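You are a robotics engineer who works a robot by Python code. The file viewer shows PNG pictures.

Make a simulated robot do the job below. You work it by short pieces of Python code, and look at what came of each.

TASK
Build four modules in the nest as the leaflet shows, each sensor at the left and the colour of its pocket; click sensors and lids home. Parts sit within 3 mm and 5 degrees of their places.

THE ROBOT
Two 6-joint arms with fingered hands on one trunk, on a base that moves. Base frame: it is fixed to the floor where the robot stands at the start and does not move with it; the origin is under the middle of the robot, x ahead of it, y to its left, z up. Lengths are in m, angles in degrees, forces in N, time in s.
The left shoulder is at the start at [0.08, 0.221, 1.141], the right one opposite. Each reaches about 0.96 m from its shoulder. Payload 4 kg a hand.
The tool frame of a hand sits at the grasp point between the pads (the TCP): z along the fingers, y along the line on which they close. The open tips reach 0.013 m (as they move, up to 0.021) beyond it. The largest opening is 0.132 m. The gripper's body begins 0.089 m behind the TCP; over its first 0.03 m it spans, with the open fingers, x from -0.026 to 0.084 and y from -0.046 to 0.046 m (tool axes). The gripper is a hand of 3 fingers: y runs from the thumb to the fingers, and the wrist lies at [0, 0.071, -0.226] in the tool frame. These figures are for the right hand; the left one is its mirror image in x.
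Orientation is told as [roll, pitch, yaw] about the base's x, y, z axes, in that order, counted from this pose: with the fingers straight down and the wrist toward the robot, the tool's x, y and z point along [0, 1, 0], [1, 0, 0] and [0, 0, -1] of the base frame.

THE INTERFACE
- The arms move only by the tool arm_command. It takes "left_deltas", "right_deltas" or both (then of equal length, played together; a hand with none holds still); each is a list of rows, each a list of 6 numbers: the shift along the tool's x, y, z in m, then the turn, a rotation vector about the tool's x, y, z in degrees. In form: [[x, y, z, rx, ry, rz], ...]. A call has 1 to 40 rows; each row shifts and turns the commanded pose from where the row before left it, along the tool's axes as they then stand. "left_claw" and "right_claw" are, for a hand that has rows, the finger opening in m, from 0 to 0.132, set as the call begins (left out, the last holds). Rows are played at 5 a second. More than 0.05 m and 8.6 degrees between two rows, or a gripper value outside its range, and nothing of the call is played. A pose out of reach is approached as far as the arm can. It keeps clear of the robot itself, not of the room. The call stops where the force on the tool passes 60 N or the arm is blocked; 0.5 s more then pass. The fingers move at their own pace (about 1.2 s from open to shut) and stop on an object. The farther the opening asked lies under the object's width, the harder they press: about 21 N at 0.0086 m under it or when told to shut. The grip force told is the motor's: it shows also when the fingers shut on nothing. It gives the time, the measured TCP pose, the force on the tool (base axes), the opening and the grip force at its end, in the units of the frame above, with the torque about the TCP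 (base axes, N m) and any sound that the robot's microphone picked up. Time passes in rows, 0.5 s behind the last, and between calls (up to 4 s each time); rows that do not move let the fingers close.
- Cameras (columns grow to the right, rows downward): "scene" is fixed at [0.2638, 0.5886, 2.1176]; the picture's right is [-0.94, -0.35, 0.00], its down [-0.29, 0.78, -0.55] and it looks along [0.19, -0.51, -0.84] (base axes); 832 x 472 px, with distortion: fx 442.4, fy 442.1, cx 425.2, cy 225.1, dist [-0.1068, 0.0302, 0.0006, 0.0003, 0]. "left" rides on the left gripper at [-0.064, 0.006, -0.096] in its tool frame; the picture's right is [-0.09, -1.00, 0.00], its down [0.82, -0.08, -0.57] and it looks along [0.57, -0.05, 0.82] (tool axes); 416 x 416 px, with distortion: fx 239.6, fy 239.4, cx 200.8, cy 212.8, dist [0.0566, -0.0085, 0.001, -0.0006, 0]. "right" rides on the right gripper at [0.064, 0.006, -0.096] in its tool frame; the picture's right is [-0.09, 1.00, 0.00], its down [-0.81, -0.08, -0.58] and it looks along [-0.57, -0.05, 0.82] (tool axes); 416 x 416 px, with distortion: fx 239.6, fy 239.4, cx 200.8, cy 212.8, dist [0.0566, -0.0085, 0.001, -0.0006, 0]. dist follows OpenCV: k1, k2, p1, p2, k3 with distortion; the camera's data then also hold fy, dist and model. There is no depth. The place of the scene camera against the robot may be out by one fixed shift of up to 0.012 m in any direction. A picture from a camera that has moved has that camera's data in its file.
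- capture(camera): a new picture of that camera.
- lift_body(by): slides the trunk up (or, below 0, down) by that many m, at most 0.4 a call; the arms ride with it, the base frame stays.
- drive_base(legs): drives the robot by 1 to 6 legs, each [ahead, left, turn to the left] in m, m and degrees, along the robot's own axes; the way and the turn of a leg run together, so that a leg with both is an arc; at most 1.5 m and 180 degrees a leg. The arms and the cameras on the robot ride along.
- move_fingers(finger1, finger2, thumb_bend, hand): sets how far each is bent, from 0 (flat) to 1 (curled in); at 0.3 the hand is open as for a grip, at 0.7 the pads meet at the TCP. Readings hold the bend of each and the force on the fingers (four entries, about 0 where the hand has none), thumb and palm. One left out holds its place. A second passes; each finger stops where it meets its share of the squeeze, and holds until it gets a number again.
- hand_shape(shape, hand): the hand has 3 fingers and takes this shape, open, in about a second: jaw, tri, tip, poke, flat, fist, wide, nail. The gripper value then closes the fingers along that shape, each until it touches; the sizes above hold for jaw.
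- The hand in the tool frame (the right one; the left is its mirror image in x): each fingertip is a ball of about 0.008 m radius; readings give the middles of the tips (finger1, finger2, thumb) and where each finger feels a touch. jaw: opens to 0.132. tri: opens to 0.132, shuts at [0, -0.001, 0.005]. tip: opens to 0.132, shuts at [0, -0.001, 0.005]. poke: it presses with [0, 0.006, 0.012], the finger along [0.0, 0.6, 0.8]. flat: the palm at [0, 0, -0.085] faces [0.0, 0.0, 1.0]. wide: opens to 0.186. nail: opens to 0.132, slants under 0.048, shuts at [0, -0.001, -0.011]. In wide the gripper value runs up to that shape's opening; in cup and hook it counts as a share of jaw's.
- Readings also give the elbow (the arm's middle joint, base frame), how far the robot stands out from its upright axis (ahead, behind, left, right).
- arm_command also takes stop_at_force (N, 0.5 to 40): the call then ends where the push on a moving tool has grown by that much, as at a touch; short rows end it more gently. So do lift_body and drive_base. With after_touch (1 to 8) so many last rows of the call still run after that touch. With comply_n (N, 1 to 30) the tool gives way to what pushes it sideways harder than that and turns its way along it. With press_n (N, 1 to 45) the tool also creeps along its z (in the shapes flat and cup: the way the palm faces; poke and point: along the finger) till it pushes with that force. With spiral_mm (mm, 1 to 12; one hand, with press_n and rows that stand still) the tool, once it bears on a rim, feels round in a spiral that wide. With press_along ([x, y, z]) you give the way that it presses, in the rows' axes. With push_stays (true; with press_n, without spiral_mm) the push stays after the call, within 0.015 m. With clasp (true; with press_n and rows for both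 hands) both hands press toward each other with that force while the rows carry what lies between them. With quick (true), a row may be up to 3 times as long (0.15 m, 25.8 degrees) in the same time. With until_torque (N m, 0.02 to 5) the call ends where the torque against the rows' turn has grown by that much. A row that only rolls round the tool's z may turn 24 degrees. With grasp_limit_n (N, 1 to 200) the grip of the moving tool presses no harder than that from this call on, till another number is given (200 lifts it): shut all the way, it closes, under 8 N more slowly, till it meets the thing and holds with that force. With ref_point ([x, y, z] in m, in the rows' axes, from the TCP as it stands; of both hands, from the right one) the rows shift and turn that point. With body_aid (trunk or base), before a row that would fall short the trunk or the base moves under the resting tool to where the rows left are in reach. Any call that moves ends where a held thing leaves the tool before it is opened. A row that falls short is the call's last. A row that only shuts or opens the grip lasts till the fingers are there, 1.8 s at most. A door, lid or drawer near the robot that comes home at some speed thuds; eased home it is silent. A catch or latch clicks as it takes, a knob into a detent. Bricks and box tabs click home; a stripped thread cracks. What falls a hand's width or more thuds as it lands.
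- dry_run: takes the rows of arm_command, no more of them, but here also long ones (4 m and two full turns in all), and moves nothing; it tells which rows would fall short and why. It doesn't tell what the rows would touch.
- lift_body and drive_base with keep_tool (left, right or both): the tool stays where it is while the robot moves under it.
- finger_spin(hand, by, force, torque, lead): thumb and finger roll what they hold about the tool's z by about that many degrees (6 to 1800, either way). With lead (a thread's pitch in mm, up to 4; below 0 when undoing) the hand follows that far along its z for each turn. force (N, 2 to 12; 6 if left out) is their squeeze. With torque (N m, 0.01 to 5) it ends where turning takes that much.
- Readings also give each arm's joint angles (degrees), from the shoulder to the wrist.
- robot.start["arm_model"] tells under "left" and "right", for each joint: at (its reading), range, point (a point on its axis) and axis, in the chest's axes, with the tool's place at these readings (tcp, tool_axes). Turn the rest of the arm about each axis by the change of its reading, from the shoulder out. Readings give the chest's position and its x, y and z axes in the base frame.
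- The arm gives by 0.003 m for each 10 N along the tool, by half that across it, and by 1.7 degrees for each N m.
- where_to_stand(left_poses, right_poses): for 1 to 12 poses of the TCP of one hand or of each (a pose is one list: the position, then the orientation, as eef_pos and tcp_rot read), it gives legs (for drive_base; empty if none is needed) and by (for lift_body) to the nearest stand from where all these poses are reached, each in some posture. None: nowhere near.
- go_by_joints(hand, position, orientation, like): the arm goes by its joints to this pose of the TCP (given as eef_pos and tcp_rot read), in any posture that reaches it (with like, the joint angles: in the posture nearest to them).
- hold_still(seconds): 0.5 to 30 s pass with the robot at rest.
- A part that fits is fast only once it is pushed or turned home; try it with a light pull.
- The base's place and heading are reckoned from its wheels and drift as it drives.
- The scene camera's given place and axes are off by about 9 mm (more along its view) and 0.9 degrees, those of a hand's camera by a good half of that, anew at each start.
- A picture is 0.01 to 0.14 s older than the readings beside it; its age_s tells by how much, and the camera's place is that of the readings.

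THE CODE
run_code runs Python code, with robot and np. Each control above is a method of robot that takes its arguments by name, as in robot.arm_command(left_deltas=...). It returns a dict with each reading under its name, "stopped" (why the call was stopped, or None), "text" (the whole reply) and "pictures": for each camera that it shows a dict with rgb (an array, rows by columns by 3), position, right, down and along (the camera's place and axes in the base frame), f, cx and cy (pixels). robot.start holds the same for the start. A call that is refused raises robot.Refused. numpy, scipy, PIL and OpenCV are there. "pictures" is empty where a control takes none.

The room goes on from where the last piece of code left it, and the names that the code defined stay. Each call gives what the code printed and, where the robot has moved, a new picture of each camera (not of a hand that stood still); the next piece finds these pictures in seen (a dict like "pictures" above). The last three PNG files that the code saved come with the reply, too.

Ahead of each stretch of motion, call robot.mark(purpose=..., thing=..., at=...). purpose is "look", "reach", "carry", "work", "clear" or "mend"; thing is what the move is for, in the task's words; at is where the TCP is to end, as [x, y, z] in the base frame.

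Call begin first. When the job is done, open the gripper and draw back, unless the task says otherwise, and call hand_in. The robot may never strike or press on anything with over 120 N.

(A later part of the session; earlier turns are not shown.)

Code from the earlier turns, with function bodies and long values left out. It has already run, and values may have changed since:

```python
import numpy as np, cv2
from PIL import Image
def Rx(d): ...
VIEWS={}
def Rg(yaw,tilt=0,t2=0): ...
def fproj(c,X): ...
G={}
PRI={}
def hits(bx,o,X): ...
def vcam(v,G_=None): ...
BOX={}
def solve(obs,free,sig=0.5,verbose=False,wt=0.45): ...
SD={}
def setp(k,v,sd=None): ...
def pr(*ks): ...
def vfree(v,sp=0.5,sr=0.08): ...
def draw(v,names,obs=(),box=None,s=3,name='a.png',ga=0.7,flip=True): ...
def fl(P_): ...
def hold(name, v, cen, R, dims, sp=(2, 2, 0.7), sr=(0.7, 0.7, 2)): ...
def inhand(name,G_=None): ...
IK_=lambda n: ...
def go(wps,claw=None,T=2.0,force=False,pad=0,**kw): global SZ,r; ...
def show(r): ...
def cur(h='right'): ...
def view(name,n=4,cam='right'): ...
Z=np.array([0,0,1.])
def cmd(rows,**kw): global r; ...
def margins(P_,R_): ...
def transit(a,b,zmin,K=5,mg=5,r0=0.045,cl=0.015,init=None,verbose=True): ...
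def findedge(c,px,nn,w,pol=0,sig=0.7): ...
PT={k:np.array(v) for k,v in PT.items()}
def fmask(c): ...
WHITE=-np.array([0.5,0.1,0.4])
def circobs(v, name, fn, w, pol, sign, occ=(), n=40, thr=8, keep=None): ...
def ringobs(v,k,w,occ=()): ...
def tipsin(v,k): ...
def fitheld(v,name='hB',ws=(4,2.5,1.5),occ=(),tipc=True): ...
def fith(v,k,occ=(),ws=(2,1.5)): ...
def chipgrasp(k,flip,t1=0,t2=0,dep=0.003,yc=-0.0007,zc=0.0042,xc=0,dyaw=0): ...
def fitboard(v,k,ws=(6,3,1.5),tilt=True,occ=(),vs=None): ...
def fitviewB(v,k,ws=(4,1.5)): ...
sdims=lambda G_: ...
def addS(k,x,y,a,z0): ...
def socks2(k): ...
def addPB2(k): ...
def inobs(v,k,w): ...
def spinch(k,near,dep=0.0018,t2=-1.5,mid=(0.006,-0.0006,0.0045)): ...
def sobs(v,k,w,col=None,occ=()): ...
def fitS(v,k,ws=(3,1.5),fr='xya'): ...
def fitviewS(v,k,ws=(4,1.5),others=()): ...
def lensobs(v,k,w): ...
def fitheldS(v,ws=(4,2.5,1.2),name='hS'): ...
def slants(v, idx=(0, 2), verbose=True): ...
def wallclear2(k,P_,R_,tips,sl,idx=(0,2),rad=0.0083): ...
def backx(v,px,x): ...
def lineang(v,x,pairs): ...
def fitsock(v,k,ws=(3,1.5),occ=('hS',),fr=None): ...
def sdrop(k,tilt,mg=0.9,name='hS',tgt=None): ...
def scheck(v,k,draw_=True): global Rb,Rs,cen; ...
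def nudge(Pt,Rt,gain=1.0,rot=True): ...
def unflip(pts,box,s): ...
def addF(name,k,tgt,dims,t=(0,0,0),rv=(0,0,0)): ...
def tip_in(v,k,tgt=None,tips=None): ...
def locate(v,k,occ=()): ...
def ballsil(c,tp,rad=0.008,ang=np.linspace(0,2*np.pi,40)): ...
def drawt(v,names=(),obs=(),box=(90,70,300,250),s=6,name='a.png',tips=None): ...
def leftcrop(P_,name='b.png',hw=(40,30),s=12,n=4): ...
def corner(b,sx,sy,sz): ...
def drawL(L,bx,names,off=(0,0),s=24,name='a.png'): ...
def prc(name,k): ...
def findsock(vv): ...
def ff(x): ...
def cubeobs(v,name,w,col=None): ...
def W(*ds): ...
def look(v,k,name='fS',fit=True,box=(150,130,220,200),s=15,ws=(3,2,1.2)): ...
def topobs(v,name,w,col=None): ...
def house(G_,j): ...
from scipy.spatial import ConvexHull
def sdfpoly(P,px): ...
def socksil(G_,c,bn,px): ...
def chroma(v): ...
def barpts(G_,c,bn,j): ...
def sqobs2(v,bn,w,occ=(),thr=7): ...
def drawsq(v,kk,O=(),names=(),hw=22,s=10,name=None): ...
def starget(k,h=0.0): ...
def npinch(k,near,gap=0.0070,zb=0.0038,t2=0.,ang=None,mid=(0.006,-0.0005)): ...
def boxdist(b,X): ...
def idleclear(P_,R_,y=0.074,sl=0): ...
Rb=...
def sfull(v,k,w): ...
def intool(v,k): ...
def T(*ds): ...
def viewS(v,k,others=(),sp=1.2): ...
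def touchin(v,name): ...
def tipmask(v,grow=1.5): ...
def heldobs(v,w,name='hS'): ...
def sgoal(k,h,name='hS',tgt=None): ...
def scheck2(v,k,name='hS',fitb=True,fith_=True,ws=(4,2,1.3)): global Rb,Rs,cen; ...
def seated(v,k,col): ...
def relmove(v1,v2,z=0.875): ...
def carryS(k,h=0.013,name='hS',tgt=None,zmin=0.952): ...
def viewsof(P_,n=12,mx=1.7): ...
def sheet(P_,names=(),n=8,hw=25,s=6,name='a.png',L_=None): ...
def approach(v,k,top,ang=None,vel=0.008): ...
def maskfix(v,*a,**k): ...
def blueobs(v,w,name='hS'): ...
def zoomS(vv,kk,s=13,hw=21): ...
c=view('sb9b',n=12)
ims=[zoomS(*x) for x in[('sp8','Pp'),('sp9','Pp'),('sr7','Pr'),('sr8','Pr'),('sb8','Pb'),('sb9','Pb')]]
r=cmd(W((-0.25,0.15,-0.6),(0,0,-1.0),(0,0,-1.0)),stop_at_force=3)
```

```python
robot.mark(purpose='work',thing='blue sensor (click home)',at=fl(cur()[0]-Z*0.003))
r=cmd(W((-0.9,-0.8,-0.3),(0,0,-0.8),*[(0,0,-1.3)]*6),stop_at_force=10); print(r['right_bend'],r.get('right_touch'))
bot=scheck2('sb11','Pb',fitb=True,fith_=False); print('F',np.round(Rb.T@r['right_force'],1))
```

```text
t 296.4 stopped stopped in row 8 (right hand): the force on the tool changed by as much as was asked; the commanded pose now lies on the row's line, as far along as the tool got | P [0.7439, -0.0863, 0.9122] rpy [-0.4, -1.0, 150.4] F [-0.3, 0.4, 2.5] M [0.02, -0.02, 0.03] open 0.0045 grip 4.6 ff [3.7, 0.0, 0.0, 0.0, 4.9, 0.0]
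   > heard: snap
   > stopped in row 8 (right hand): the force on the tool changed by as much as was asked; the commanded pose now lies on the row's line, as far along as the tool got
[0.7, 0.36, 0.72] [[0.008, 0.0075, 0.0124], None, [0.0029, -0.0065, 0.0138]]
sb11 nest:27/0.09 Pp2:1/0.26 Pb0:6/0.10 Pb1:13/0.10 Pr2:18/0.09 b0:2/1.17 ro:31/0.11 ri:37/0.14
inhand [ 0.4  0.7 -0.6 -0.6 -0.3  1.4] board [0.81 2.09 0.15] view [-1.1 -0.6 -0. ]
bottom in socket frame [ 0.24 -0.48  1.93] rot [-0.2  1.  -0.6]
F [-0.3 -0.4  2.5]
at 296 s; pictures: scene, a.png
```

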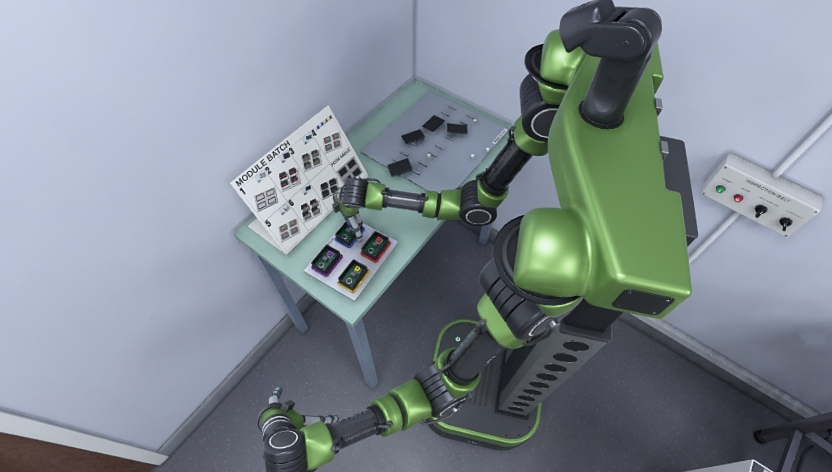

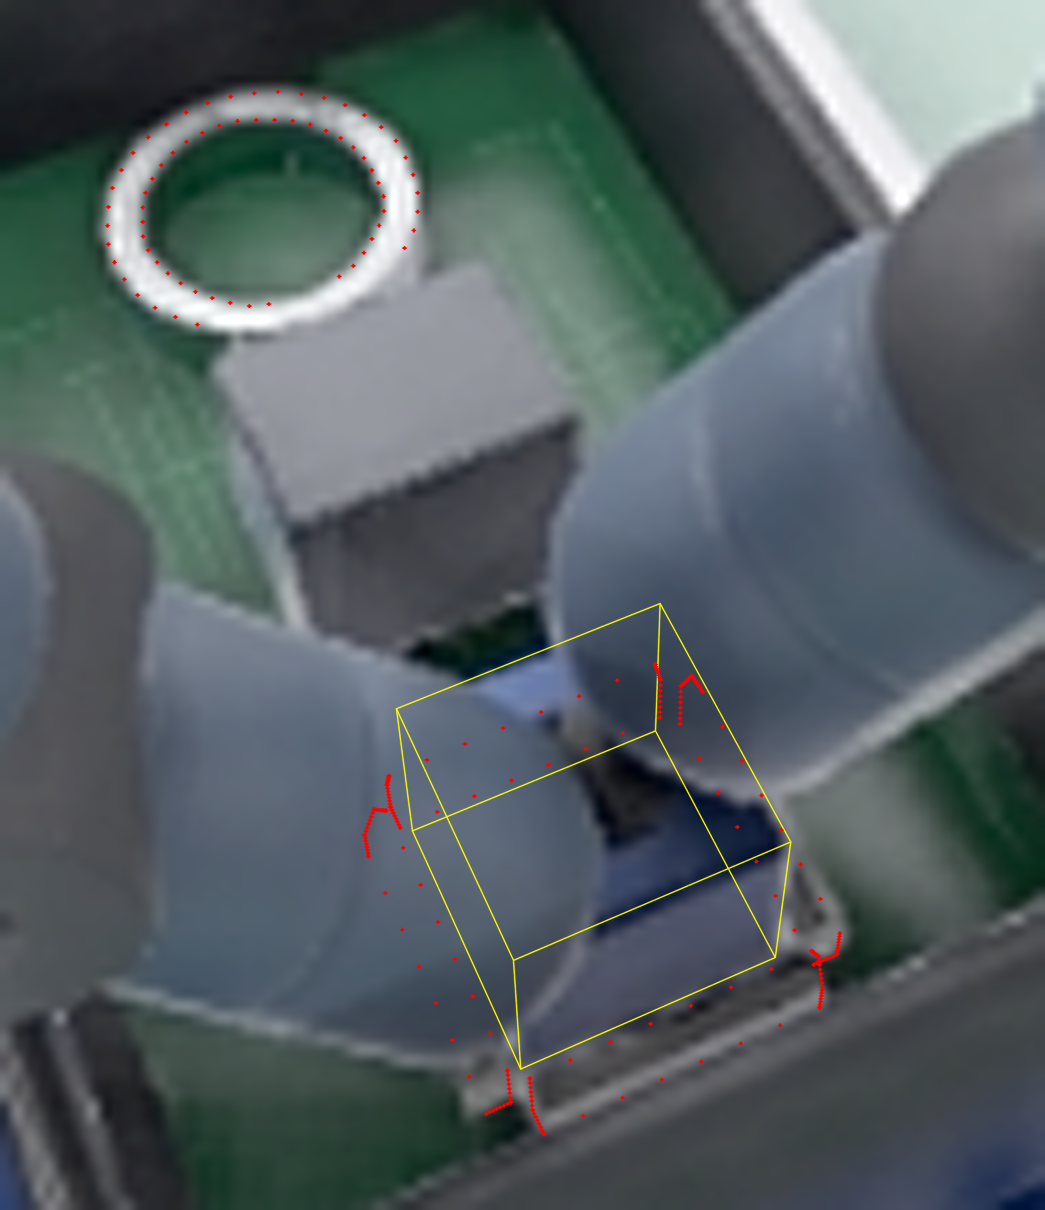

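```python
robot.mark(purpose='clear',thing='blue sensor',at=fl(cur()[0]+Z*0.033))
r=cmd(W((0,-0.2,1.0)))
r=robot.move_fingers(finger1=0.69,thumb_bend=0.697,hand='right'); show(r); print(r['right_bend'],r['right_fingertips'],r.get('right_touch'))
r=cmd(W((0,0,3),(0,0,7),(0,0,10),(0,0,11)))
COL='none'; seated('sb12','Pb','Sb')
LW=viewsof(PT['W1'],4)+viewsof(PT['W3'],4)+viewsof(PT['W4'],4)+viewsof(PT['W2'],4); sheet(None,L_=LW,name='b.png',hw=27,s=5)
```

```text
t 297.0 stopped None | P [0.7413, -0.0865, 0.9128] rpy [-0.3, -0.9, 150.5] F [0.6, 0.0, 2.3] M [0.0, -0.01, 0.02] open 0.0045 grip 3.9 ff [3.2, 0.0, 0.0, 0.1, 4.4, 0.0]
t 298.5 stopped None | P [0.741, -0.0864, 0.913] rpy [-0.3, -0.9, 150.4] F [-0.8, 0.1, 0.5] M [-0.04, -0.01, 0.0] open 0.0075 grip 0.2 ff [0.3, 0.0, 0.0, 0.0, 0.2, 0.1]
[0.69, 0.36, 0.69] [[0.0123, 0.0088, 0.0046], [-0.0115, 0.0637, 0.0047], [-0.0008, -0.0097, 0.004]] None
t 300.0 stopped None | P [0.7425, -0.0867, 0.9441] rpy [-0.3, -0.9, 150.5] F [-0.6, 0.3, -0.2] M [0.0, -0.01, -0.05] open 0.0087 grip 0.1 ff [0.0, 0.0, 0.0, 0.0, 0.0, 0.0]
sb12 nest:23/0.12 Pp0:5/0.14 Pp1:8/0.06 Pp2:1/0.04 Pb0:8/0.14 Pb1:11/0.14 Py1:6/0.06 Pr1:5/0.04 Pr2:16/0.10 b0:1/1.22 b2:21/0.16 ro:34/0.10 ri:40/0.10
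board [ 1.46  1.61 -0.71] sensor [-0.   0.4  0.   0.   0.   0.8]
[(0.157, 'sp1', [7, 139]), (0.269, 'sb4', [222, 371]), (0.27, 'K2', [291, 379]), (0.27, 'K3', [292, 378]), (0.17, 'sb1', [23, 164]), (0.19, 'bd2', [399, 216]), (0.202, 'bd1', [379, 217]), (0.482, 'K1', [400, 391]), (0.208, 'bd6', [264, 321]), (0.211, 'bd5', [263, 319]), (0.215, 'bd4', [257, 308]), (0.217, 'bd3', [188, 329])]
at 300 s; pictures: scene, right, a.png, b.png
```

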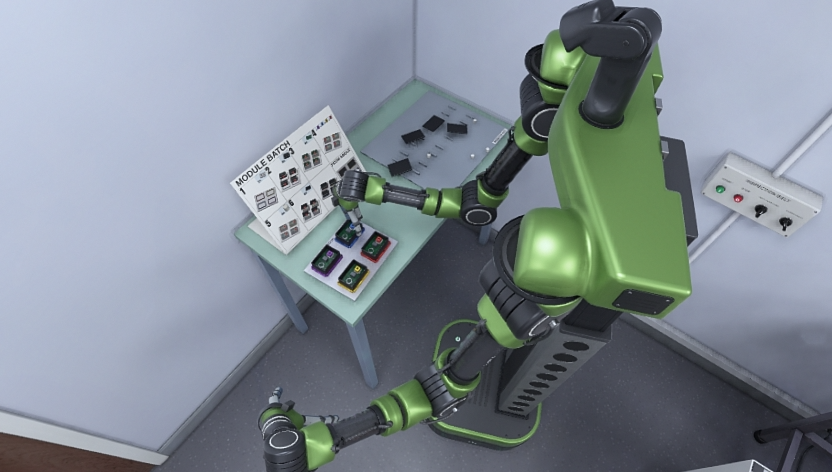

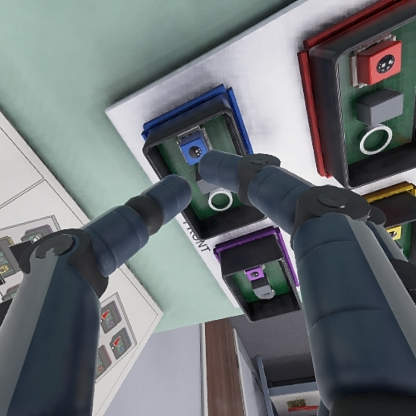

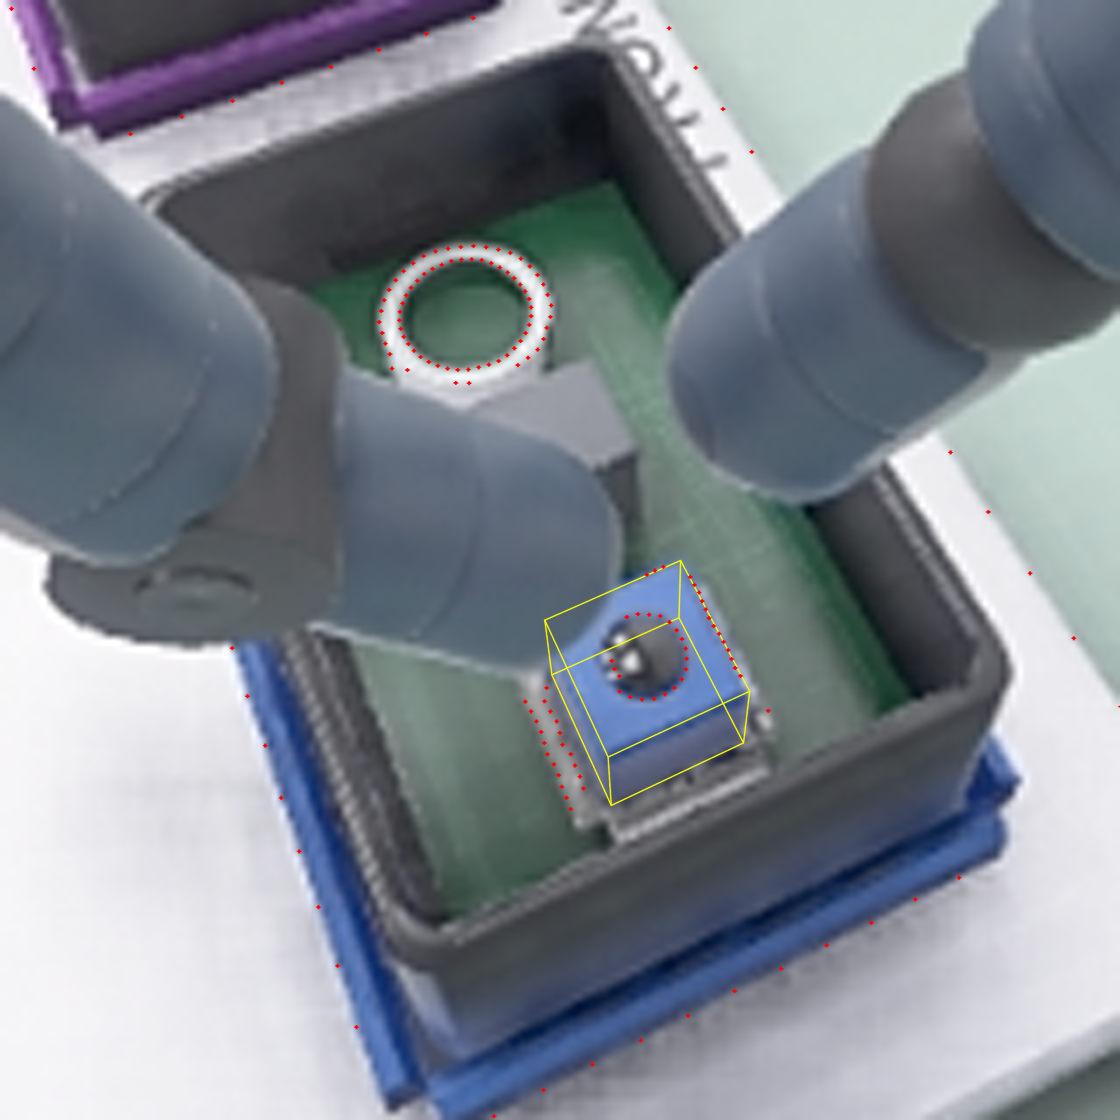

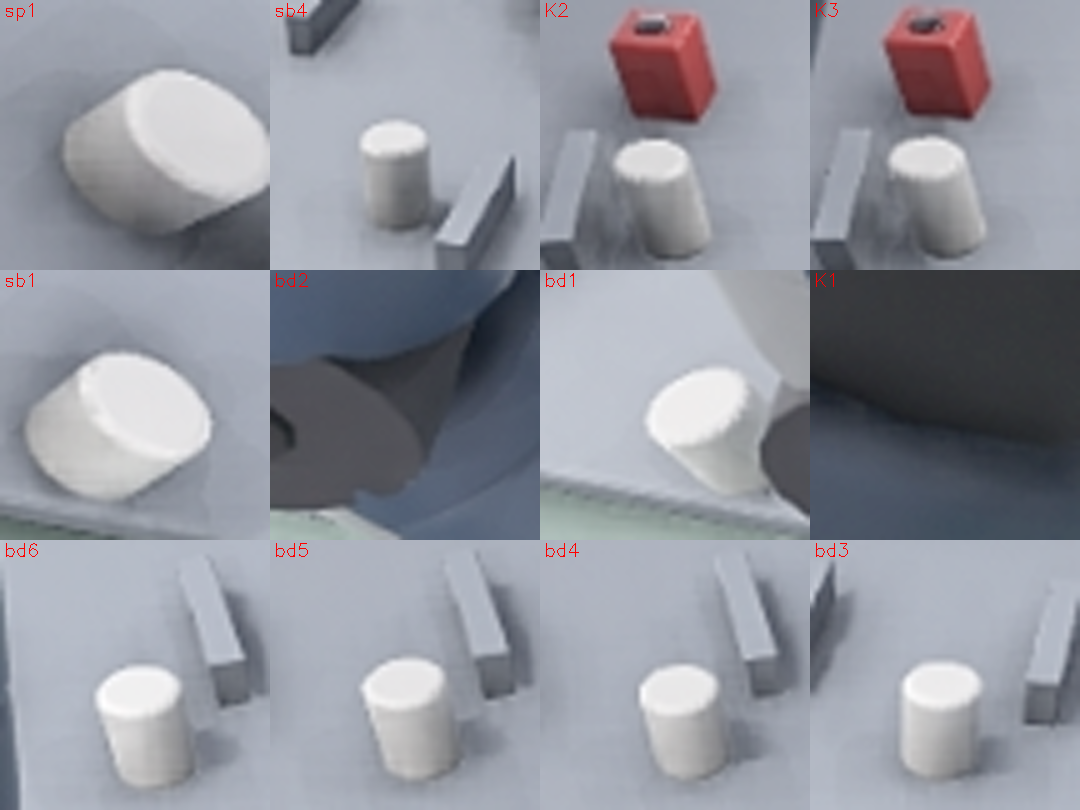

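```python
setp('wr',0.0063,0.001); setp('wh',0.014,0.002); setp('wb',0.0006,0.0003)
wdims=lambda G_:((G_['wr'],G_['wr'],G_['wh']/2),0.0005)
def addW(k,x,y):
    setp(k+'x',x,0.01);setp(k+'y',y,0.01);setp(k+'z',0.8691,0.0004)
    BOX[k]=lambda G_,c:(np.array([G_[k+'x'],G_[k+'y'],G_[k+'z']+G_['wh']/2]),np.eye(3))+wdims(G_)
for k in('W1','W2','W3','W4'): addW(k,*PT[k][:2])
_an=np.linspace(0,2*np.pi,48,endpoint=False); _ci=np.c_[np.cos(_an),np.sin(_an),0*_an]
def cylpts(G_,c,name):
    b=BOX[name](G_,c); rr,hh,rb=b[2][0],b[2][2],G_['wb']; o=[]
    for s in(-1,1):
        for dr,dz in((0,rb),(0.3*rb,0.3*rb),(rb,0)): o.append(_ci*(rr-dr)+[0,0,s*(hh-dz)])
    return b[0]+np.vstack(o)@b[1].T
def cylobs(v,name,w,occ=(),pol=None,thr=5,keep=None):
    c=vcam(v); X=cylpts(G,c,name); P=fproj(c,X); H=ConvexHull(P); iv=np.r_[H.vertices,H.vertices[:1]]; s=np.r_[0,np.cumsum(np.linalg.norm(np.diff(P[iv],axis=0),axis=1))]
    u=np.arange(0,s[-1],1.6); Xs=np.stack([np.interp(u,s,X[iv,i]) for i in range(3)],1); px=fproj(c,Xs)
    f=lambda u:np.stack([np.interp(u%s[-1],s,P[iv,i]) for i in range(2)],1); tg=f(u+0.8)-f(u-0.8); tg/=np.linalg.norm(tg,axis=1,keepdims=True); nn=np.stack([tg[:,1],-tg[:,0]],1)
    nn*=np.sign(((px-P.mean(0))*nn).sum(1))[:,None]; ok=(px>3).all(1)&(px<412).all(1); ok&=fmask(VIEWS[v])[np.clip(px[:,1].astype(int),0,415),np.clip(px[:,0].astype(int),0,415)]==0
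    for o in occ: ok&=~hits(BOX[o](G,c),c['position'],Xs)
    if keep is not None: ok&=keep(Xs,px)
    if not ok.any(): return None
    me,st=findedge(VIEWS[v],px[ok],nn[ok],w,np.array([-0.9,-0.35,0.45]) if pol is None else pol); kk=st>thr
    if not kk.any(): return None
    me=me[kk]; return dict(v=v,name=name,me=me,fn=lambda G_,c:sdfpoly(fproj(c,cylpts(G_,c,name)),me))
print(WHITE)
WV={'W1':['sp1','sp2','sb1','sb4','sb6','K2','K3'],'W4':['sb1','bd1'],'W2':['bd6','bd5','bd4','bd3','bd2']}
for k in WV:
    for w in (6,3):
        O=[cylobs(vv,k,w) for vv in WV[k]]; solve(O,[k+'x',k+'y'])
for w in (3,1.5,1.5):
    O=[cylobs(vv,k,w) for k in WV for vv in WV[k]]; solve(O,['wr','wh']+[k+n for k in WV for n in 'xy']+sum([vfree(vv)[3:5] for vv in('K2','K3','bd1','bd2','bd3','bd4','bd5','bd6','sb4','sb6')],[]),verbose=w<2)
pr('wr','wh',*[k+n for k in WV for n in 'xy'])
ims=[]
for k,vv in[('W1','sp1'),('W1','sb4'),('W1','K2'),('W4','sb1'),('W4','bd1'),('W2','bd6'),('W2','bd3'),('W1','sb1')]:
    c=vcam(vv); P=fproj(c,cylpts(G,c,k)); x,y=np.clip(P.mean(0).astype(int),25,390); ims.append(draw(vv,[],[dict(v=vv,me=P[ConvexHull(P).vertices])],box=(x-25,y-25,x+25,y+25),s=6,name=None))
Image.fromarray(np.vstack([np.hstack(ims[:4]),np.hstack(ims[4:])])).save('a.png')
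```

```text
[-0.5 -0.1 -0.4]
K2 W1:19/0.65
K3 W1:19/0.79
bd1 W4:38/0.14
bd2 W2:38/0.21
bd3 W2:42/0.31
bd4 W2:40/0.44
bd5 W2:42/0.18
bd6 W2:45/0.28
sb1 W1:19/0.95 W4:63/0.17
sb4 W1:24/0.33
sb6 W1:15/0.94
sp1 W1:57/0.16
sp2 W1:45/0.23
K2 W1:20/0.63
K3 W1:19/0.77
bd1 W4:38/0.15
bd2 W2:38/0.22
bd3 W2:42/0.30
bd4 W2:40/0.49
bd5 W2:42/0.20
bd6 W2:45/0.25
sb1 W1:18/0.94 W4:63/0.18
sb4 W1:24/0.34
sb6 W1:12/0.71
sp1 W1:57/0.15
sp2 W1:45/0.20
wr=0.0064(0.0001)  wh=0.0130(0.0002)  W1x=0.6211(0.0001)  W1y=-0.4983(0.0001)  W4x=0.4234(0.0001)  W4y=-0.6141(0.0002)  W2x=0.5176(0.0003)  W2y=-0.7505(0.0003)
at 300 s; pictures: a.png
```

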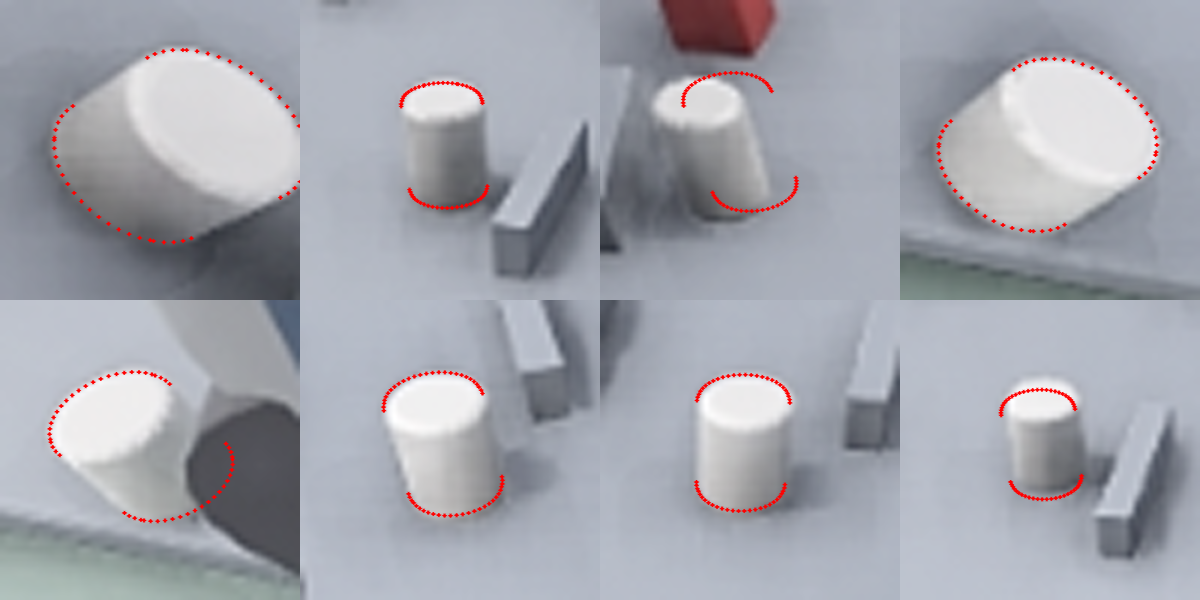

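```python
def wtarget(k,h=0.0):
    b=BOX['B'+k](G,None); return b[0]+b[1]@np.array([G['ox'],0,G['bT']/2+G['wh']/2+h]),b[1]
def wpinch(k,yaw,top=(0.006,-0.0003,0.011)):
    b=BOX[k](G,None); R_=Rg(yaw); return b[0]+Z*b[2][2]-R_@np.array(top),R_
for k in('Pp','Pb','Py','Pr'):
    cen,Rb=wtarget(k); R_=Rg(152); P_=cen+Z*G['wh']/2-R_@np.array([0.006,-0.0003,0.011]); print(k,np.round(P_,4),idleclear(P_,R_,0.0637,5),np.round(margins(P_,R_)[0]))
for k,yw in[('W1',125),('W3',105),('W4',97),('W2',100)]: print(k,np.round(margins(*wpinch(k,yw))[0]))
PS,RS=wpinch('W1',125); robot.mark(purpose='reach',thing='white cylinder',at=fl(PS))
tr_=transit(cur(),(PS+Z*0.04,RS),0.945,verbose=False); go(tr_+[(PS+Z*0.016,RS,0.02)]); print(r['right_bend'],r['right_fingertips'])
def rimobs(v,k,w,thr=3):
    def fn(G_,c): b=BOX[k](G_,c); return b[0]+b[1][:,2]*(b[2][2]-0.3*G_['wb']),b[1],G_['wr']-0.3*G_['wb']
    def keep(X,c): b=BOX[k](G,c); d=X-b[0]; d-=np.outer(d@b[1][:,2],b[1][:,2]); e=c['position']-X; e-=np.outer(e@b[1][:,2],b[1][:,2]); return (d*e).sum(1)>0.3*np.linalg.norm(d,axis=1)*np.linalg.norm(e,axis=1)
    return circobs(v,'rim',fn,w,-np.ones(3)/3,1,n=40,thr=thr,keep=keep)
def drawW(v,k,O=(),box=(140,115,240,205),s=12,name='a.png',ga=1.0,extra=()):
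    c=vcam(v); X=cylpts(G,c,k); P=fproj(c,X); x0,y0,x1,y1=box
    im=np.ascontiguousarray(draw(v,[],O,box=box,s=s,name=None,flip=False,ga=ga)); tp=lambda p:np.round(((p-[x0,y0]+.5)*s-.5)*16).astype(np.int32)
    for Q in (P[ConvexHull(P).vertices],P[4*48:5*48],P[48:96])+tuple(extra): cv2.polylines(im,[tp(Q)],True,(0,200,255),1,cv2.LINE_AA,4)
    im=im[::-1,::-1]
    if name: Image.fromarray(im).save(name)
    return im
def viewW(v,k,sp=1.5,sz=0.7,ws=(6,3,1.5),box=(140,105,240,205)):
    c=view(v); maskfix(v,90); ks=vfree(v); PRI[ks[3]]=PRI[ks[4]]=(0,sp); PRI[ks[5]]=(0,sz)
    for w in ws: O=[cylobs(v,k,w)]+([rimobs(v,k,w)] if w<2 else []); solve(O,ks[3:],verbose=w<2)
    print('view',np.round([G[q_] for q_ in ks[3:]],1),np.round([SD[q_] for q_ in ks[3:]],1)); c=vcam(v); b=BOX[k](G,c); t=c['Rt'].T@(b[0]+Z*b[2][2]-c['Pt']); print('top in tool',np.round(t*1e3,1)); drawW(v,k,O,box=box); return t*1e3
t=viewW('w1a','W1')
```

```text
Pp [0.7713 0.0821 0.9127] {'Pp': 23.5, 'Pb': 137.3, 'Py': 21.6, 'Pr': 136.2} [82. 93. 86. 45. 55. 60. 38.]
Pb [ 0.75   -0.0415  0.9127] {'Pp': 26.5, 'Pb': 23.0, 'Py': 23.9, 'Pr': 20.0} [93. 80. 66. 46. 54. 46. 75.]
Py [0.6656 0.0987 0.9127] {'Pp': 125.5, 'Pb': 185.9, 'Py': 25.5, 'Pr': 135.9} [73. 80. 66. 34. 66. 63. 74.]
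Pr [ 0.6475 -0.024   0.9127] {'Pp': 123.2, 'Pb': 122.4, 'Py': 25.9, 'Pr': 22.9} [ 85.  66.  49.  39.  61.  51. 114.]
W1 [62. 29. 60. 59. 41. 13. 89.]
W3 [ 43.  33.  50.  58.  42.  14. 112.]
W4 [35. 49. 56. 58. 42. 14. 98.]
W2 [37. 75. 97. 71. 29. 17. 22.]
rows 13 margins [62 24 45 41 43 12 95] max step 6.0 room 0.112 q_end [  45    6    0   90  -13  -58 -159]
t 302.9 stopped None | P [0.6252, -0.4957, 0.9096] rpy [0.1, 0.2, 124.9] F [-0.2, 0.2, -1.1] M [-0.01, 0.02, 0.02] open 0.0087 grip 0.3 ff [0.0, 0.0, 0.1, 0.0, 0.1, 0.0]
   err mm/deg [-0.6 -1.1  0.5] [-0.22 -0.03 -0.1 ]
[0.69, 0.36, 0.69] [[0.0115, 0.0096, 0.0052], [-0.0115, 0.0637, 0.0047], [0.0002, -0.011, 0.0039]]
w1a W1:32/0.37 rim:11/0.08
view [-0.6  1.6 -0.1] [0.3 0.2 0.7]
top in tool [ 5.4 -1.1 27.5]
at 303 s; pictures: scene, right, a.png
```

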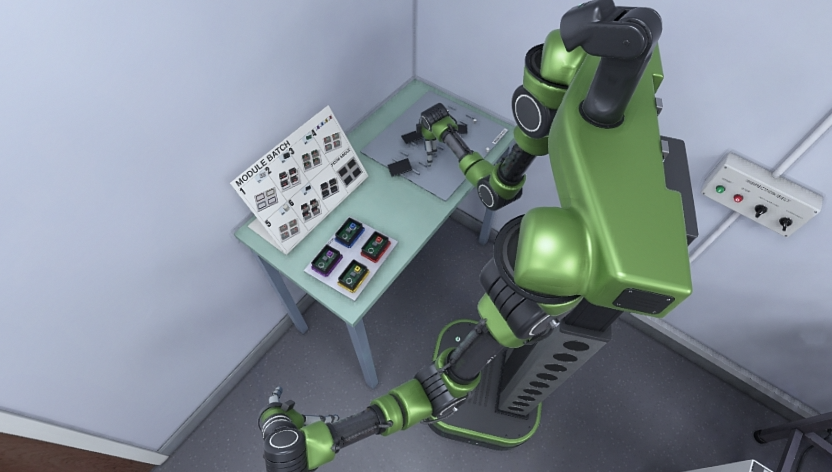

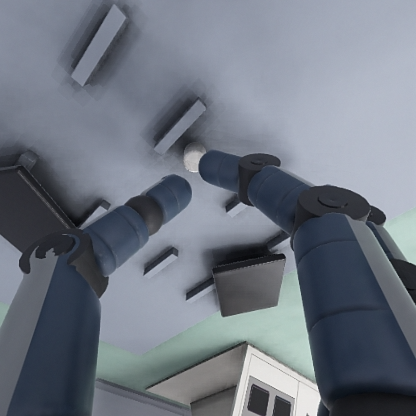

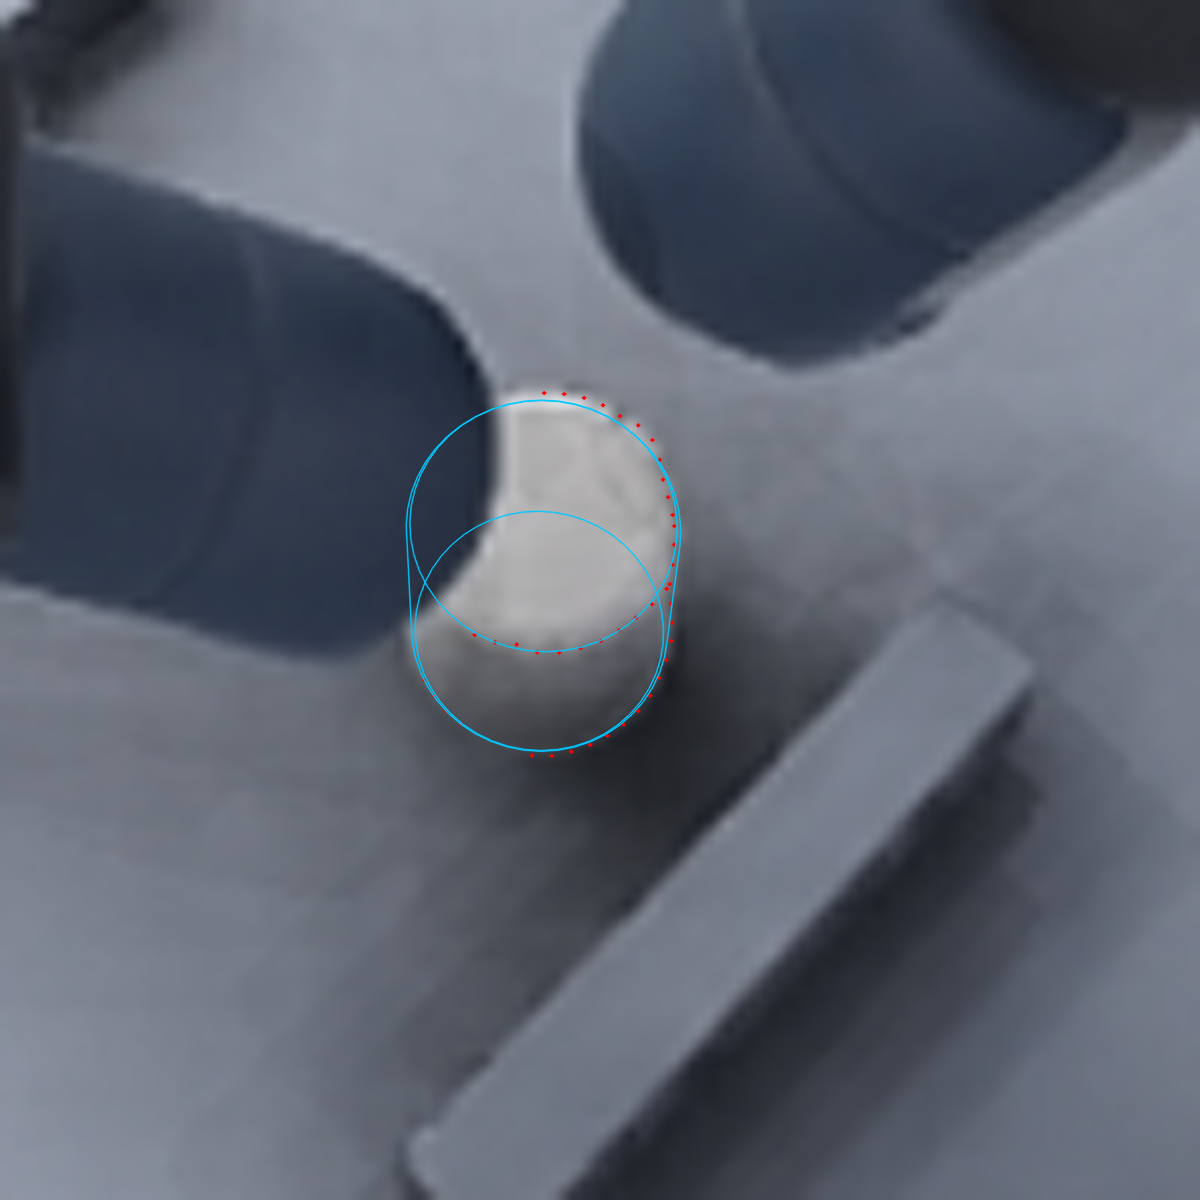

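```python
WV={'W1':['sp1','sp2','sb1','sb4','sb6','w1a'],'W4':['sb1'],'W2':['bd6','bd5','bd4','bd3','bd2']}
for vv in('sb1','sb4','sb6'):
    for i in range(6): PRI['%s_d%d'%(vv,i)]=(0,0.15 if i<3 else 1.0)
for w in (3,2,1.5):
    O=[cylobs(vv,k,w,pol=WHITE) for k in WV for vv in WV[k]]+[rimobs('w1a','W1',1.5)]; solve(O,['wr','wh']+[k+n for k in WV for n in 'xy']+sum([vfree(vv)[3:5] for vv in('w1a','bd2','bd3','bd4','bd5','bd6')],[])+sum([vfree(vv) for vv in('sb1','sb4','sb6')],[]),verbose=w<2)
pr('wr','wh',*[k+n for k in WV for n in 'xy'])
ims=[]
for k,vv in[('W1','sp1'),('W1','sb4'),('W1','w1a'),('W4','sb1'),('W2','bd2'),('W2','bd6'),('W2','bd3'),('W1','sb1')]:
    c=vcam(vv); P=fproj(c,cylpts(G,c,k)); x,y=np.clip(P.mean(0).astype(int),25,390); ims.append(drawW(vv,k,box=(x-25,y-25,x+25,y+25),s=6,name=None))
Image.fromarray(np.vstack([np.hstack(ims[:4]),np.hstack(ims[4:])])).save('b.png')
G['wh']=max(G['wh'],0.0138)
r=approach('w1a','W1',(6.0,-0.3,14.0)); t=viewW('w1b','W1')
```

```text
bd2 W2:38/0.33
bd3 W2:41/0.29
bd4 W2:39/0.47
bd5 W2:42/0.26
bd6 W2:44/0.28
sb1 W1:31/0.41 W4:63/0.11
sb4 W1:23/0.33
sb6 W1:25/0.43
sp1 W1:57/0.12
sp2 W1:45/0.21
w1a W1:33/0.38 rim:11/0.08
wr=0.0063(0.0001)  wh=0.0128(0.0002)  W1x=0.6211(0.0001)  W1y=-0.4982(0.0001)  W4x=0.4223(0.0008)  W4y=-0.6126(0.0008)  W2x=0.5179(0.0003)  W2y=-0.7505(0.0003)
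move [  1.   -0.4 -12.7]
t 304.1 stopped None | P [0.6284, -0.4963, 0.8959] rpy [0.2, 0.2, 124.9] F [-0.7, -0.3, -0.4] M [-0.01, -0.01, -0.01] open 0.0087 grip 0.0 ff [0.0, 0.1, 0.0, 0.0, 0.0, 0.0]
w1b W1:34/0.20 rim:8/0.38
view [-1.1  1.8 -0.1] [0.3 0.2 0.7]
top in tool [ 7.6 -0.  13.2]
at 304 s; pictures: scene, right, b.png, a.png
```

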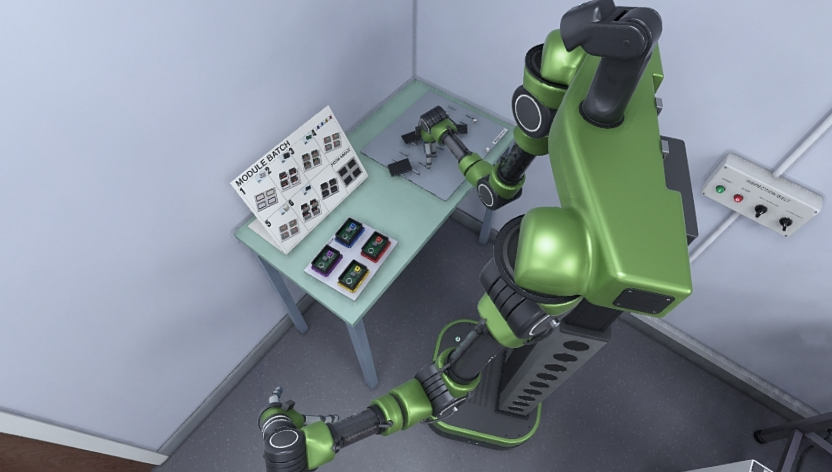

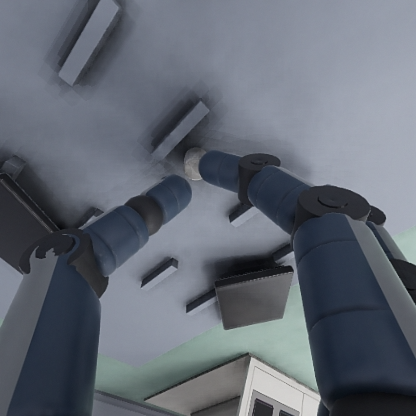

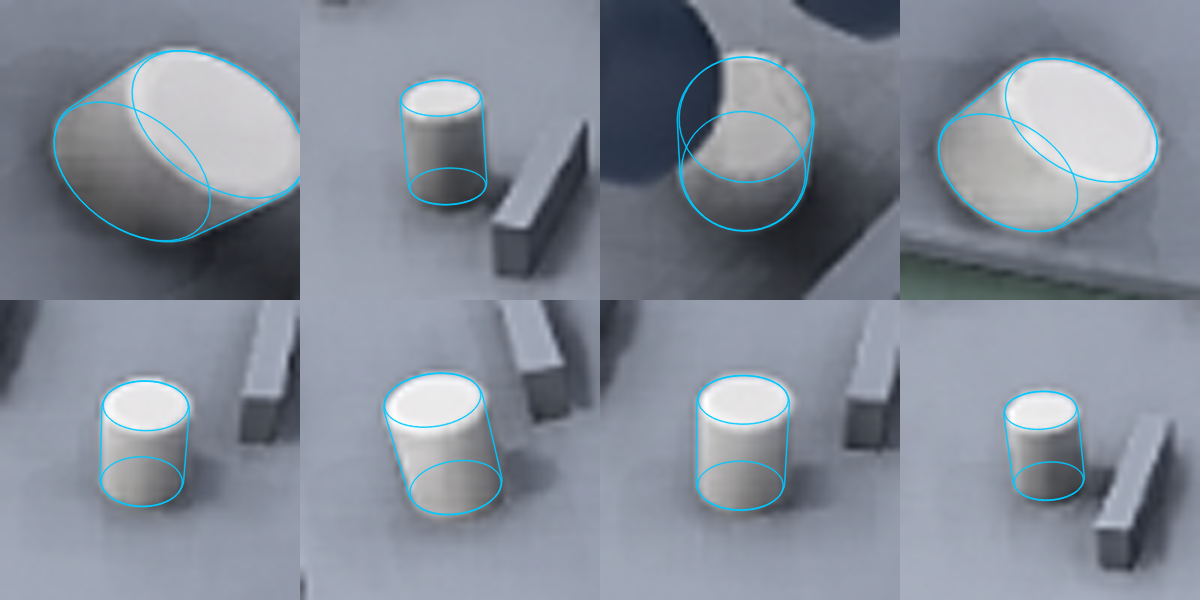

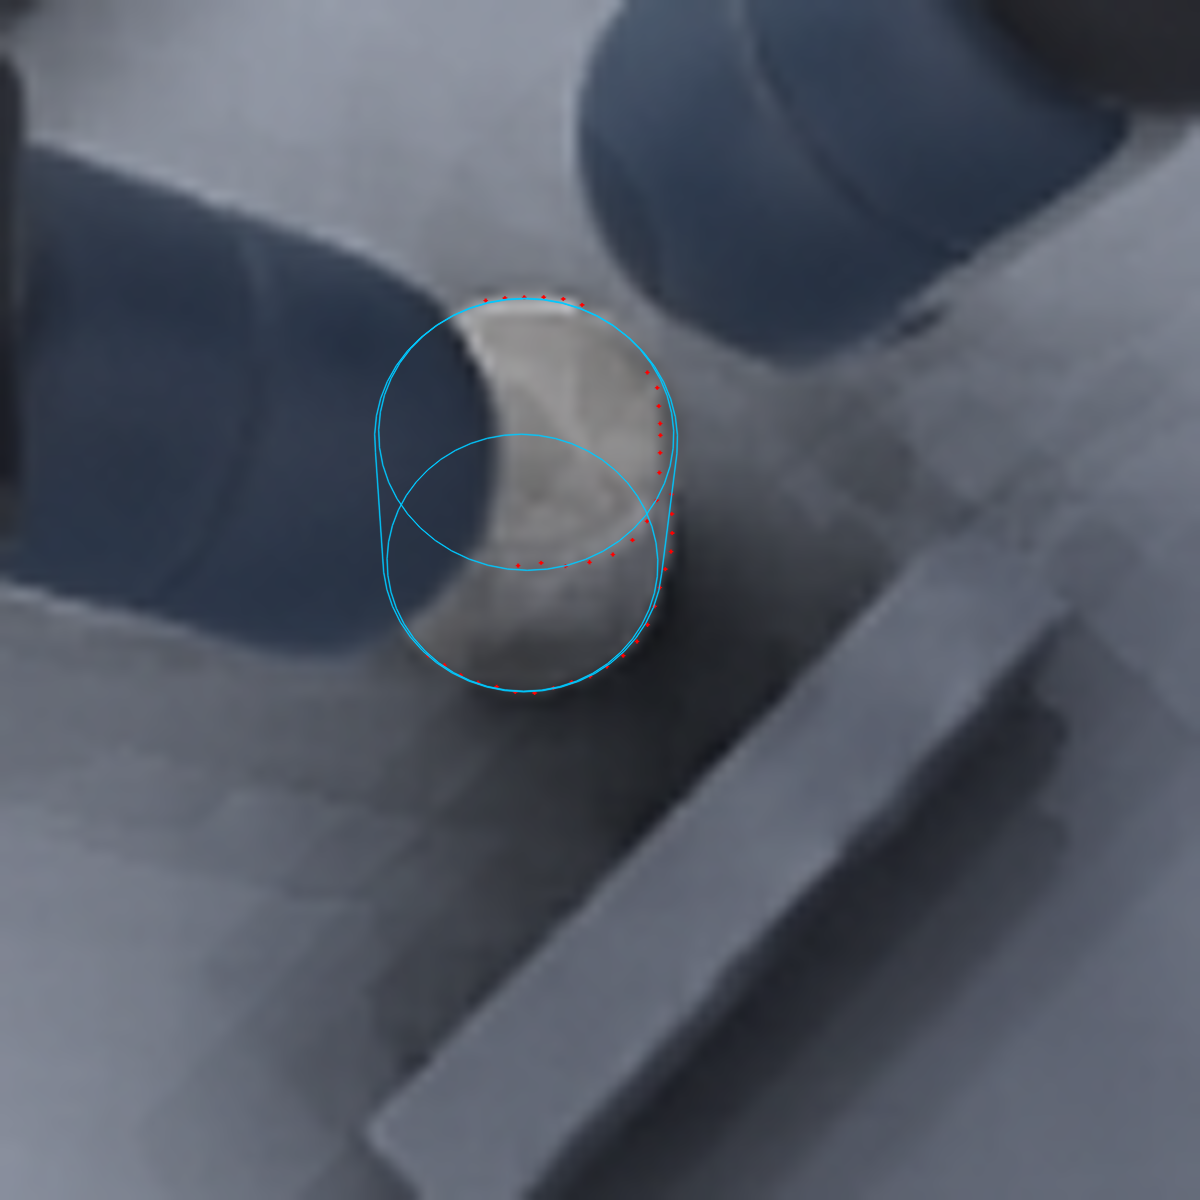

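```python
setp('wh',0.0132,0.0005)
r=cmd(T((0.8,0.1,1.0),(0,0,1.0),(0,0,1.0))); print(r.get('right_touch')); t=viewW('w1c','W1')
```

```text
t 305.0 stopped None | P [0.6279, -0.4949, 0.8938] rpy [0.2, 0.2, 124.9] F [-0.2, 0.6, 0.3] M [-0.02, -0.04, 0.0] open 0.0087 grip 0.0 ff [0.1, 0.1, 0.0, 0.0, 0.1, 0.0]
None
w1c W1:25/0.25 rim:7/0.78
view [-1.2  0.6 -0.3] [0.3 0.2 0.7]
top in tool [ 6.4 -0.5 11.5]
at 305 s; pictures: scene, a.png
```

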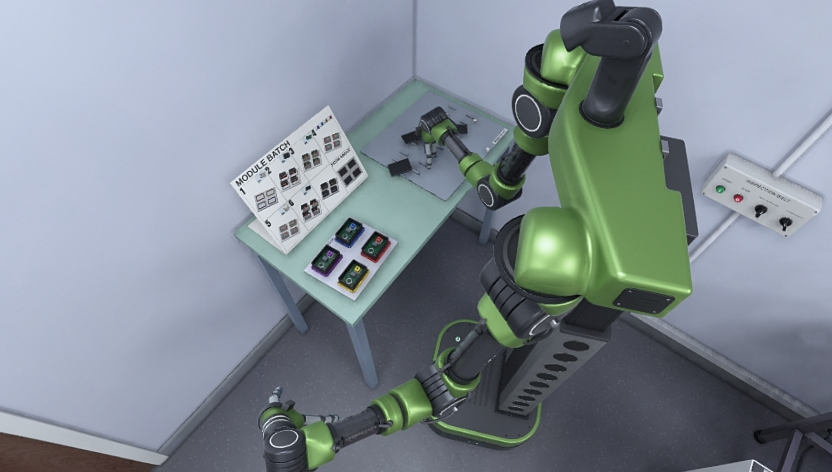

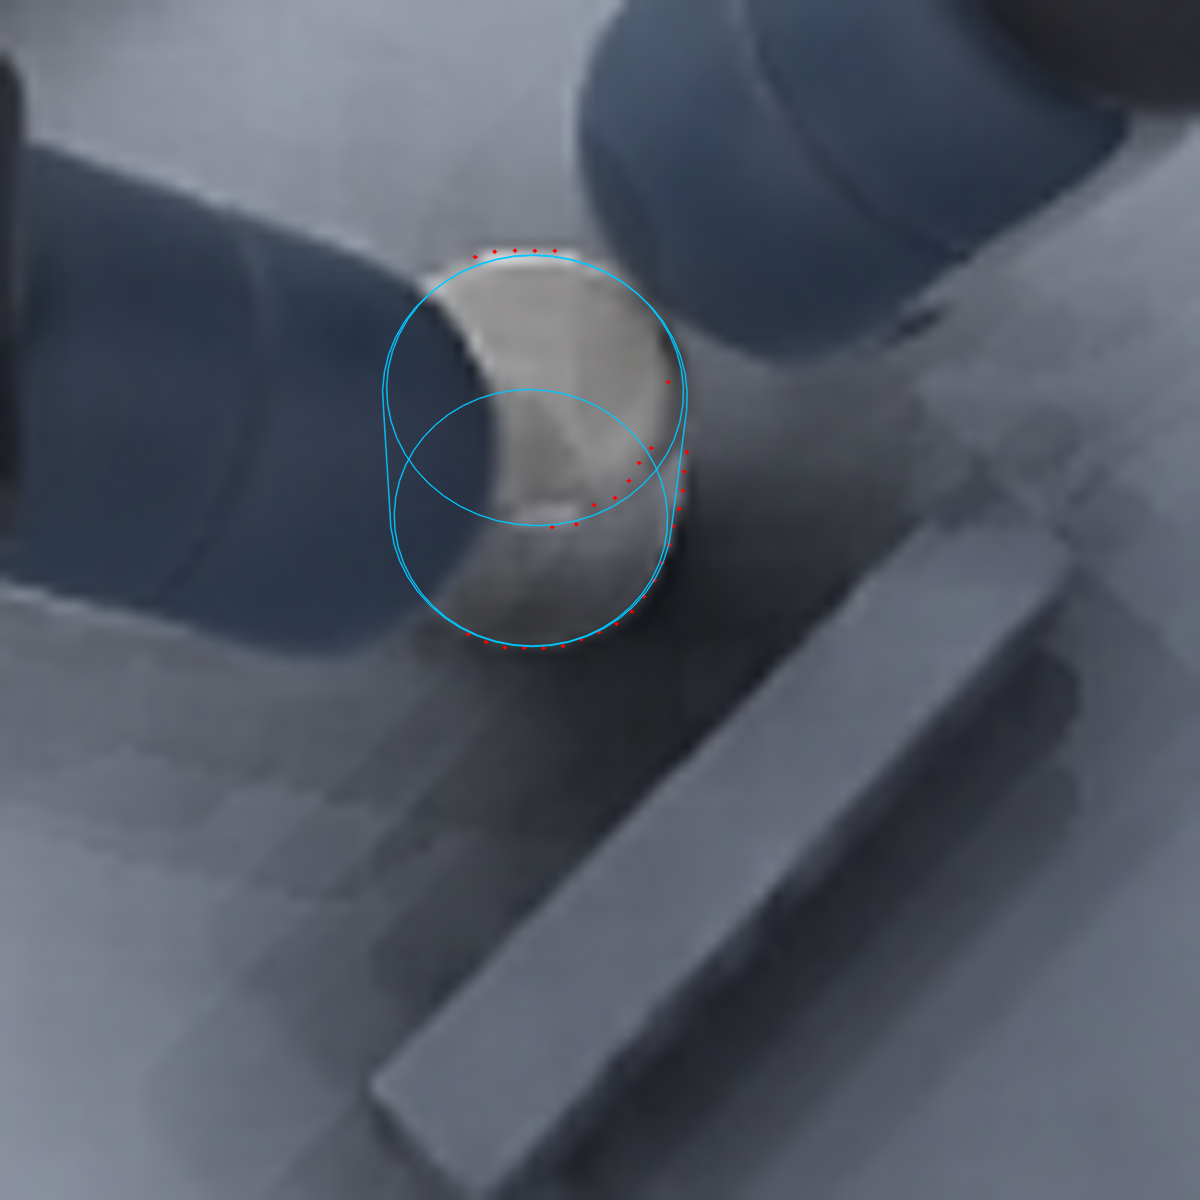

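```python
r=cmd(T((0.25,0,0.5),(0,0,0.6))); print(r.get('right_touch')); t=viewW('w1d','W1')
def closeW(v0,v,k):
    global r
    r=robot.move_fingers(finger1=0.745,thumb_bend=0.745,hand='right'); show(r); print(r['right_bend'],r['right_fingertips'],r.get('right_touch'))
    b=BOX[k](G,None); hold('hW',v0,b[0],vcam(v0)['Rt']@np.diag([1.,-1,-1]),wdims,sp=(1.5,1.5,0.4),sr=(3,3,0.1))
    c=view(v); maskfix(v,90); fitheldW(v); 
def fitheldW(v,ws=(3,1.5),name='b.png',**kw):
    for w in ws: O=[cylobs(v,'hW',w,**kw)]+([rimobs(v,'hW',w)] if w<2 else []); solve(O,IK_('hW'),verbose=w<2)
    t,R_=inhand('hW'); print('inhand',np.round([G[q_] for q_ in IK_('hW')[::1]],1),'top',np.round((t+R_[:,2]*G['wh']/2)*1e3,1),'bottom',np.round((t-R_[:,2]*G['wh']/2)*1e3,1)); drawW(v,'hW',O,box=(160,135,230,200),s=15,name=name,ga=0.7); return O
if abs(t[0]-5.9)<1.0 and t[2]<11.3: closeW('w1d','w1e','W1')
```

```text
t 305.6 stopped None | P [0.6266, -0.4955, 0.8927] rpy [0.2, 0.2, 124.9] F [-1.1, -0.3, 1.2] M [0.01, -0.01, 0.02] open 0.0087 grip 0.3 ff [0.1, 0.1, 0.1, 0.0, 0.1, 0.0]
None
w1d W1:26/0.27 rim:7/0.34
view [-0.7  1.8 -0.2] [0.4 0.2 0.7]
top in tool [ 6.4 -0.4 10.4]
t 306.7 stopped None | P [0.6266, -0.4956, 0.8928] rpy [0.2, 0.3, 124.9] F [0.5, -1.2, 0.9] M [-0.02, 0.02, -0.01] open 0.0038 grip 4.7 ff [4.1, 0.1, 0.0, 0.1, 4.6, 0.0]
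[0.7, 0.36, 0.74] [[0.0119, 0.0081, 0.0044], [-0.0115, 0.0637, 0.0047], [0.0005, -0.0065, 0.0019]] [[0.0066, 0.0054, 0.0123], None, [0.0051, -0.0062, 0.0129]]
w1e hW:19/0.12 rim:4/1.03
inhand [-0.2  0.3 -0.   1.   1.5  0. ] top [ 6.3 -0.6 10.4] bottom [ 6.  -0.8 23.5]
at 307 s; pictures: scene, right, a.png, b.png
```

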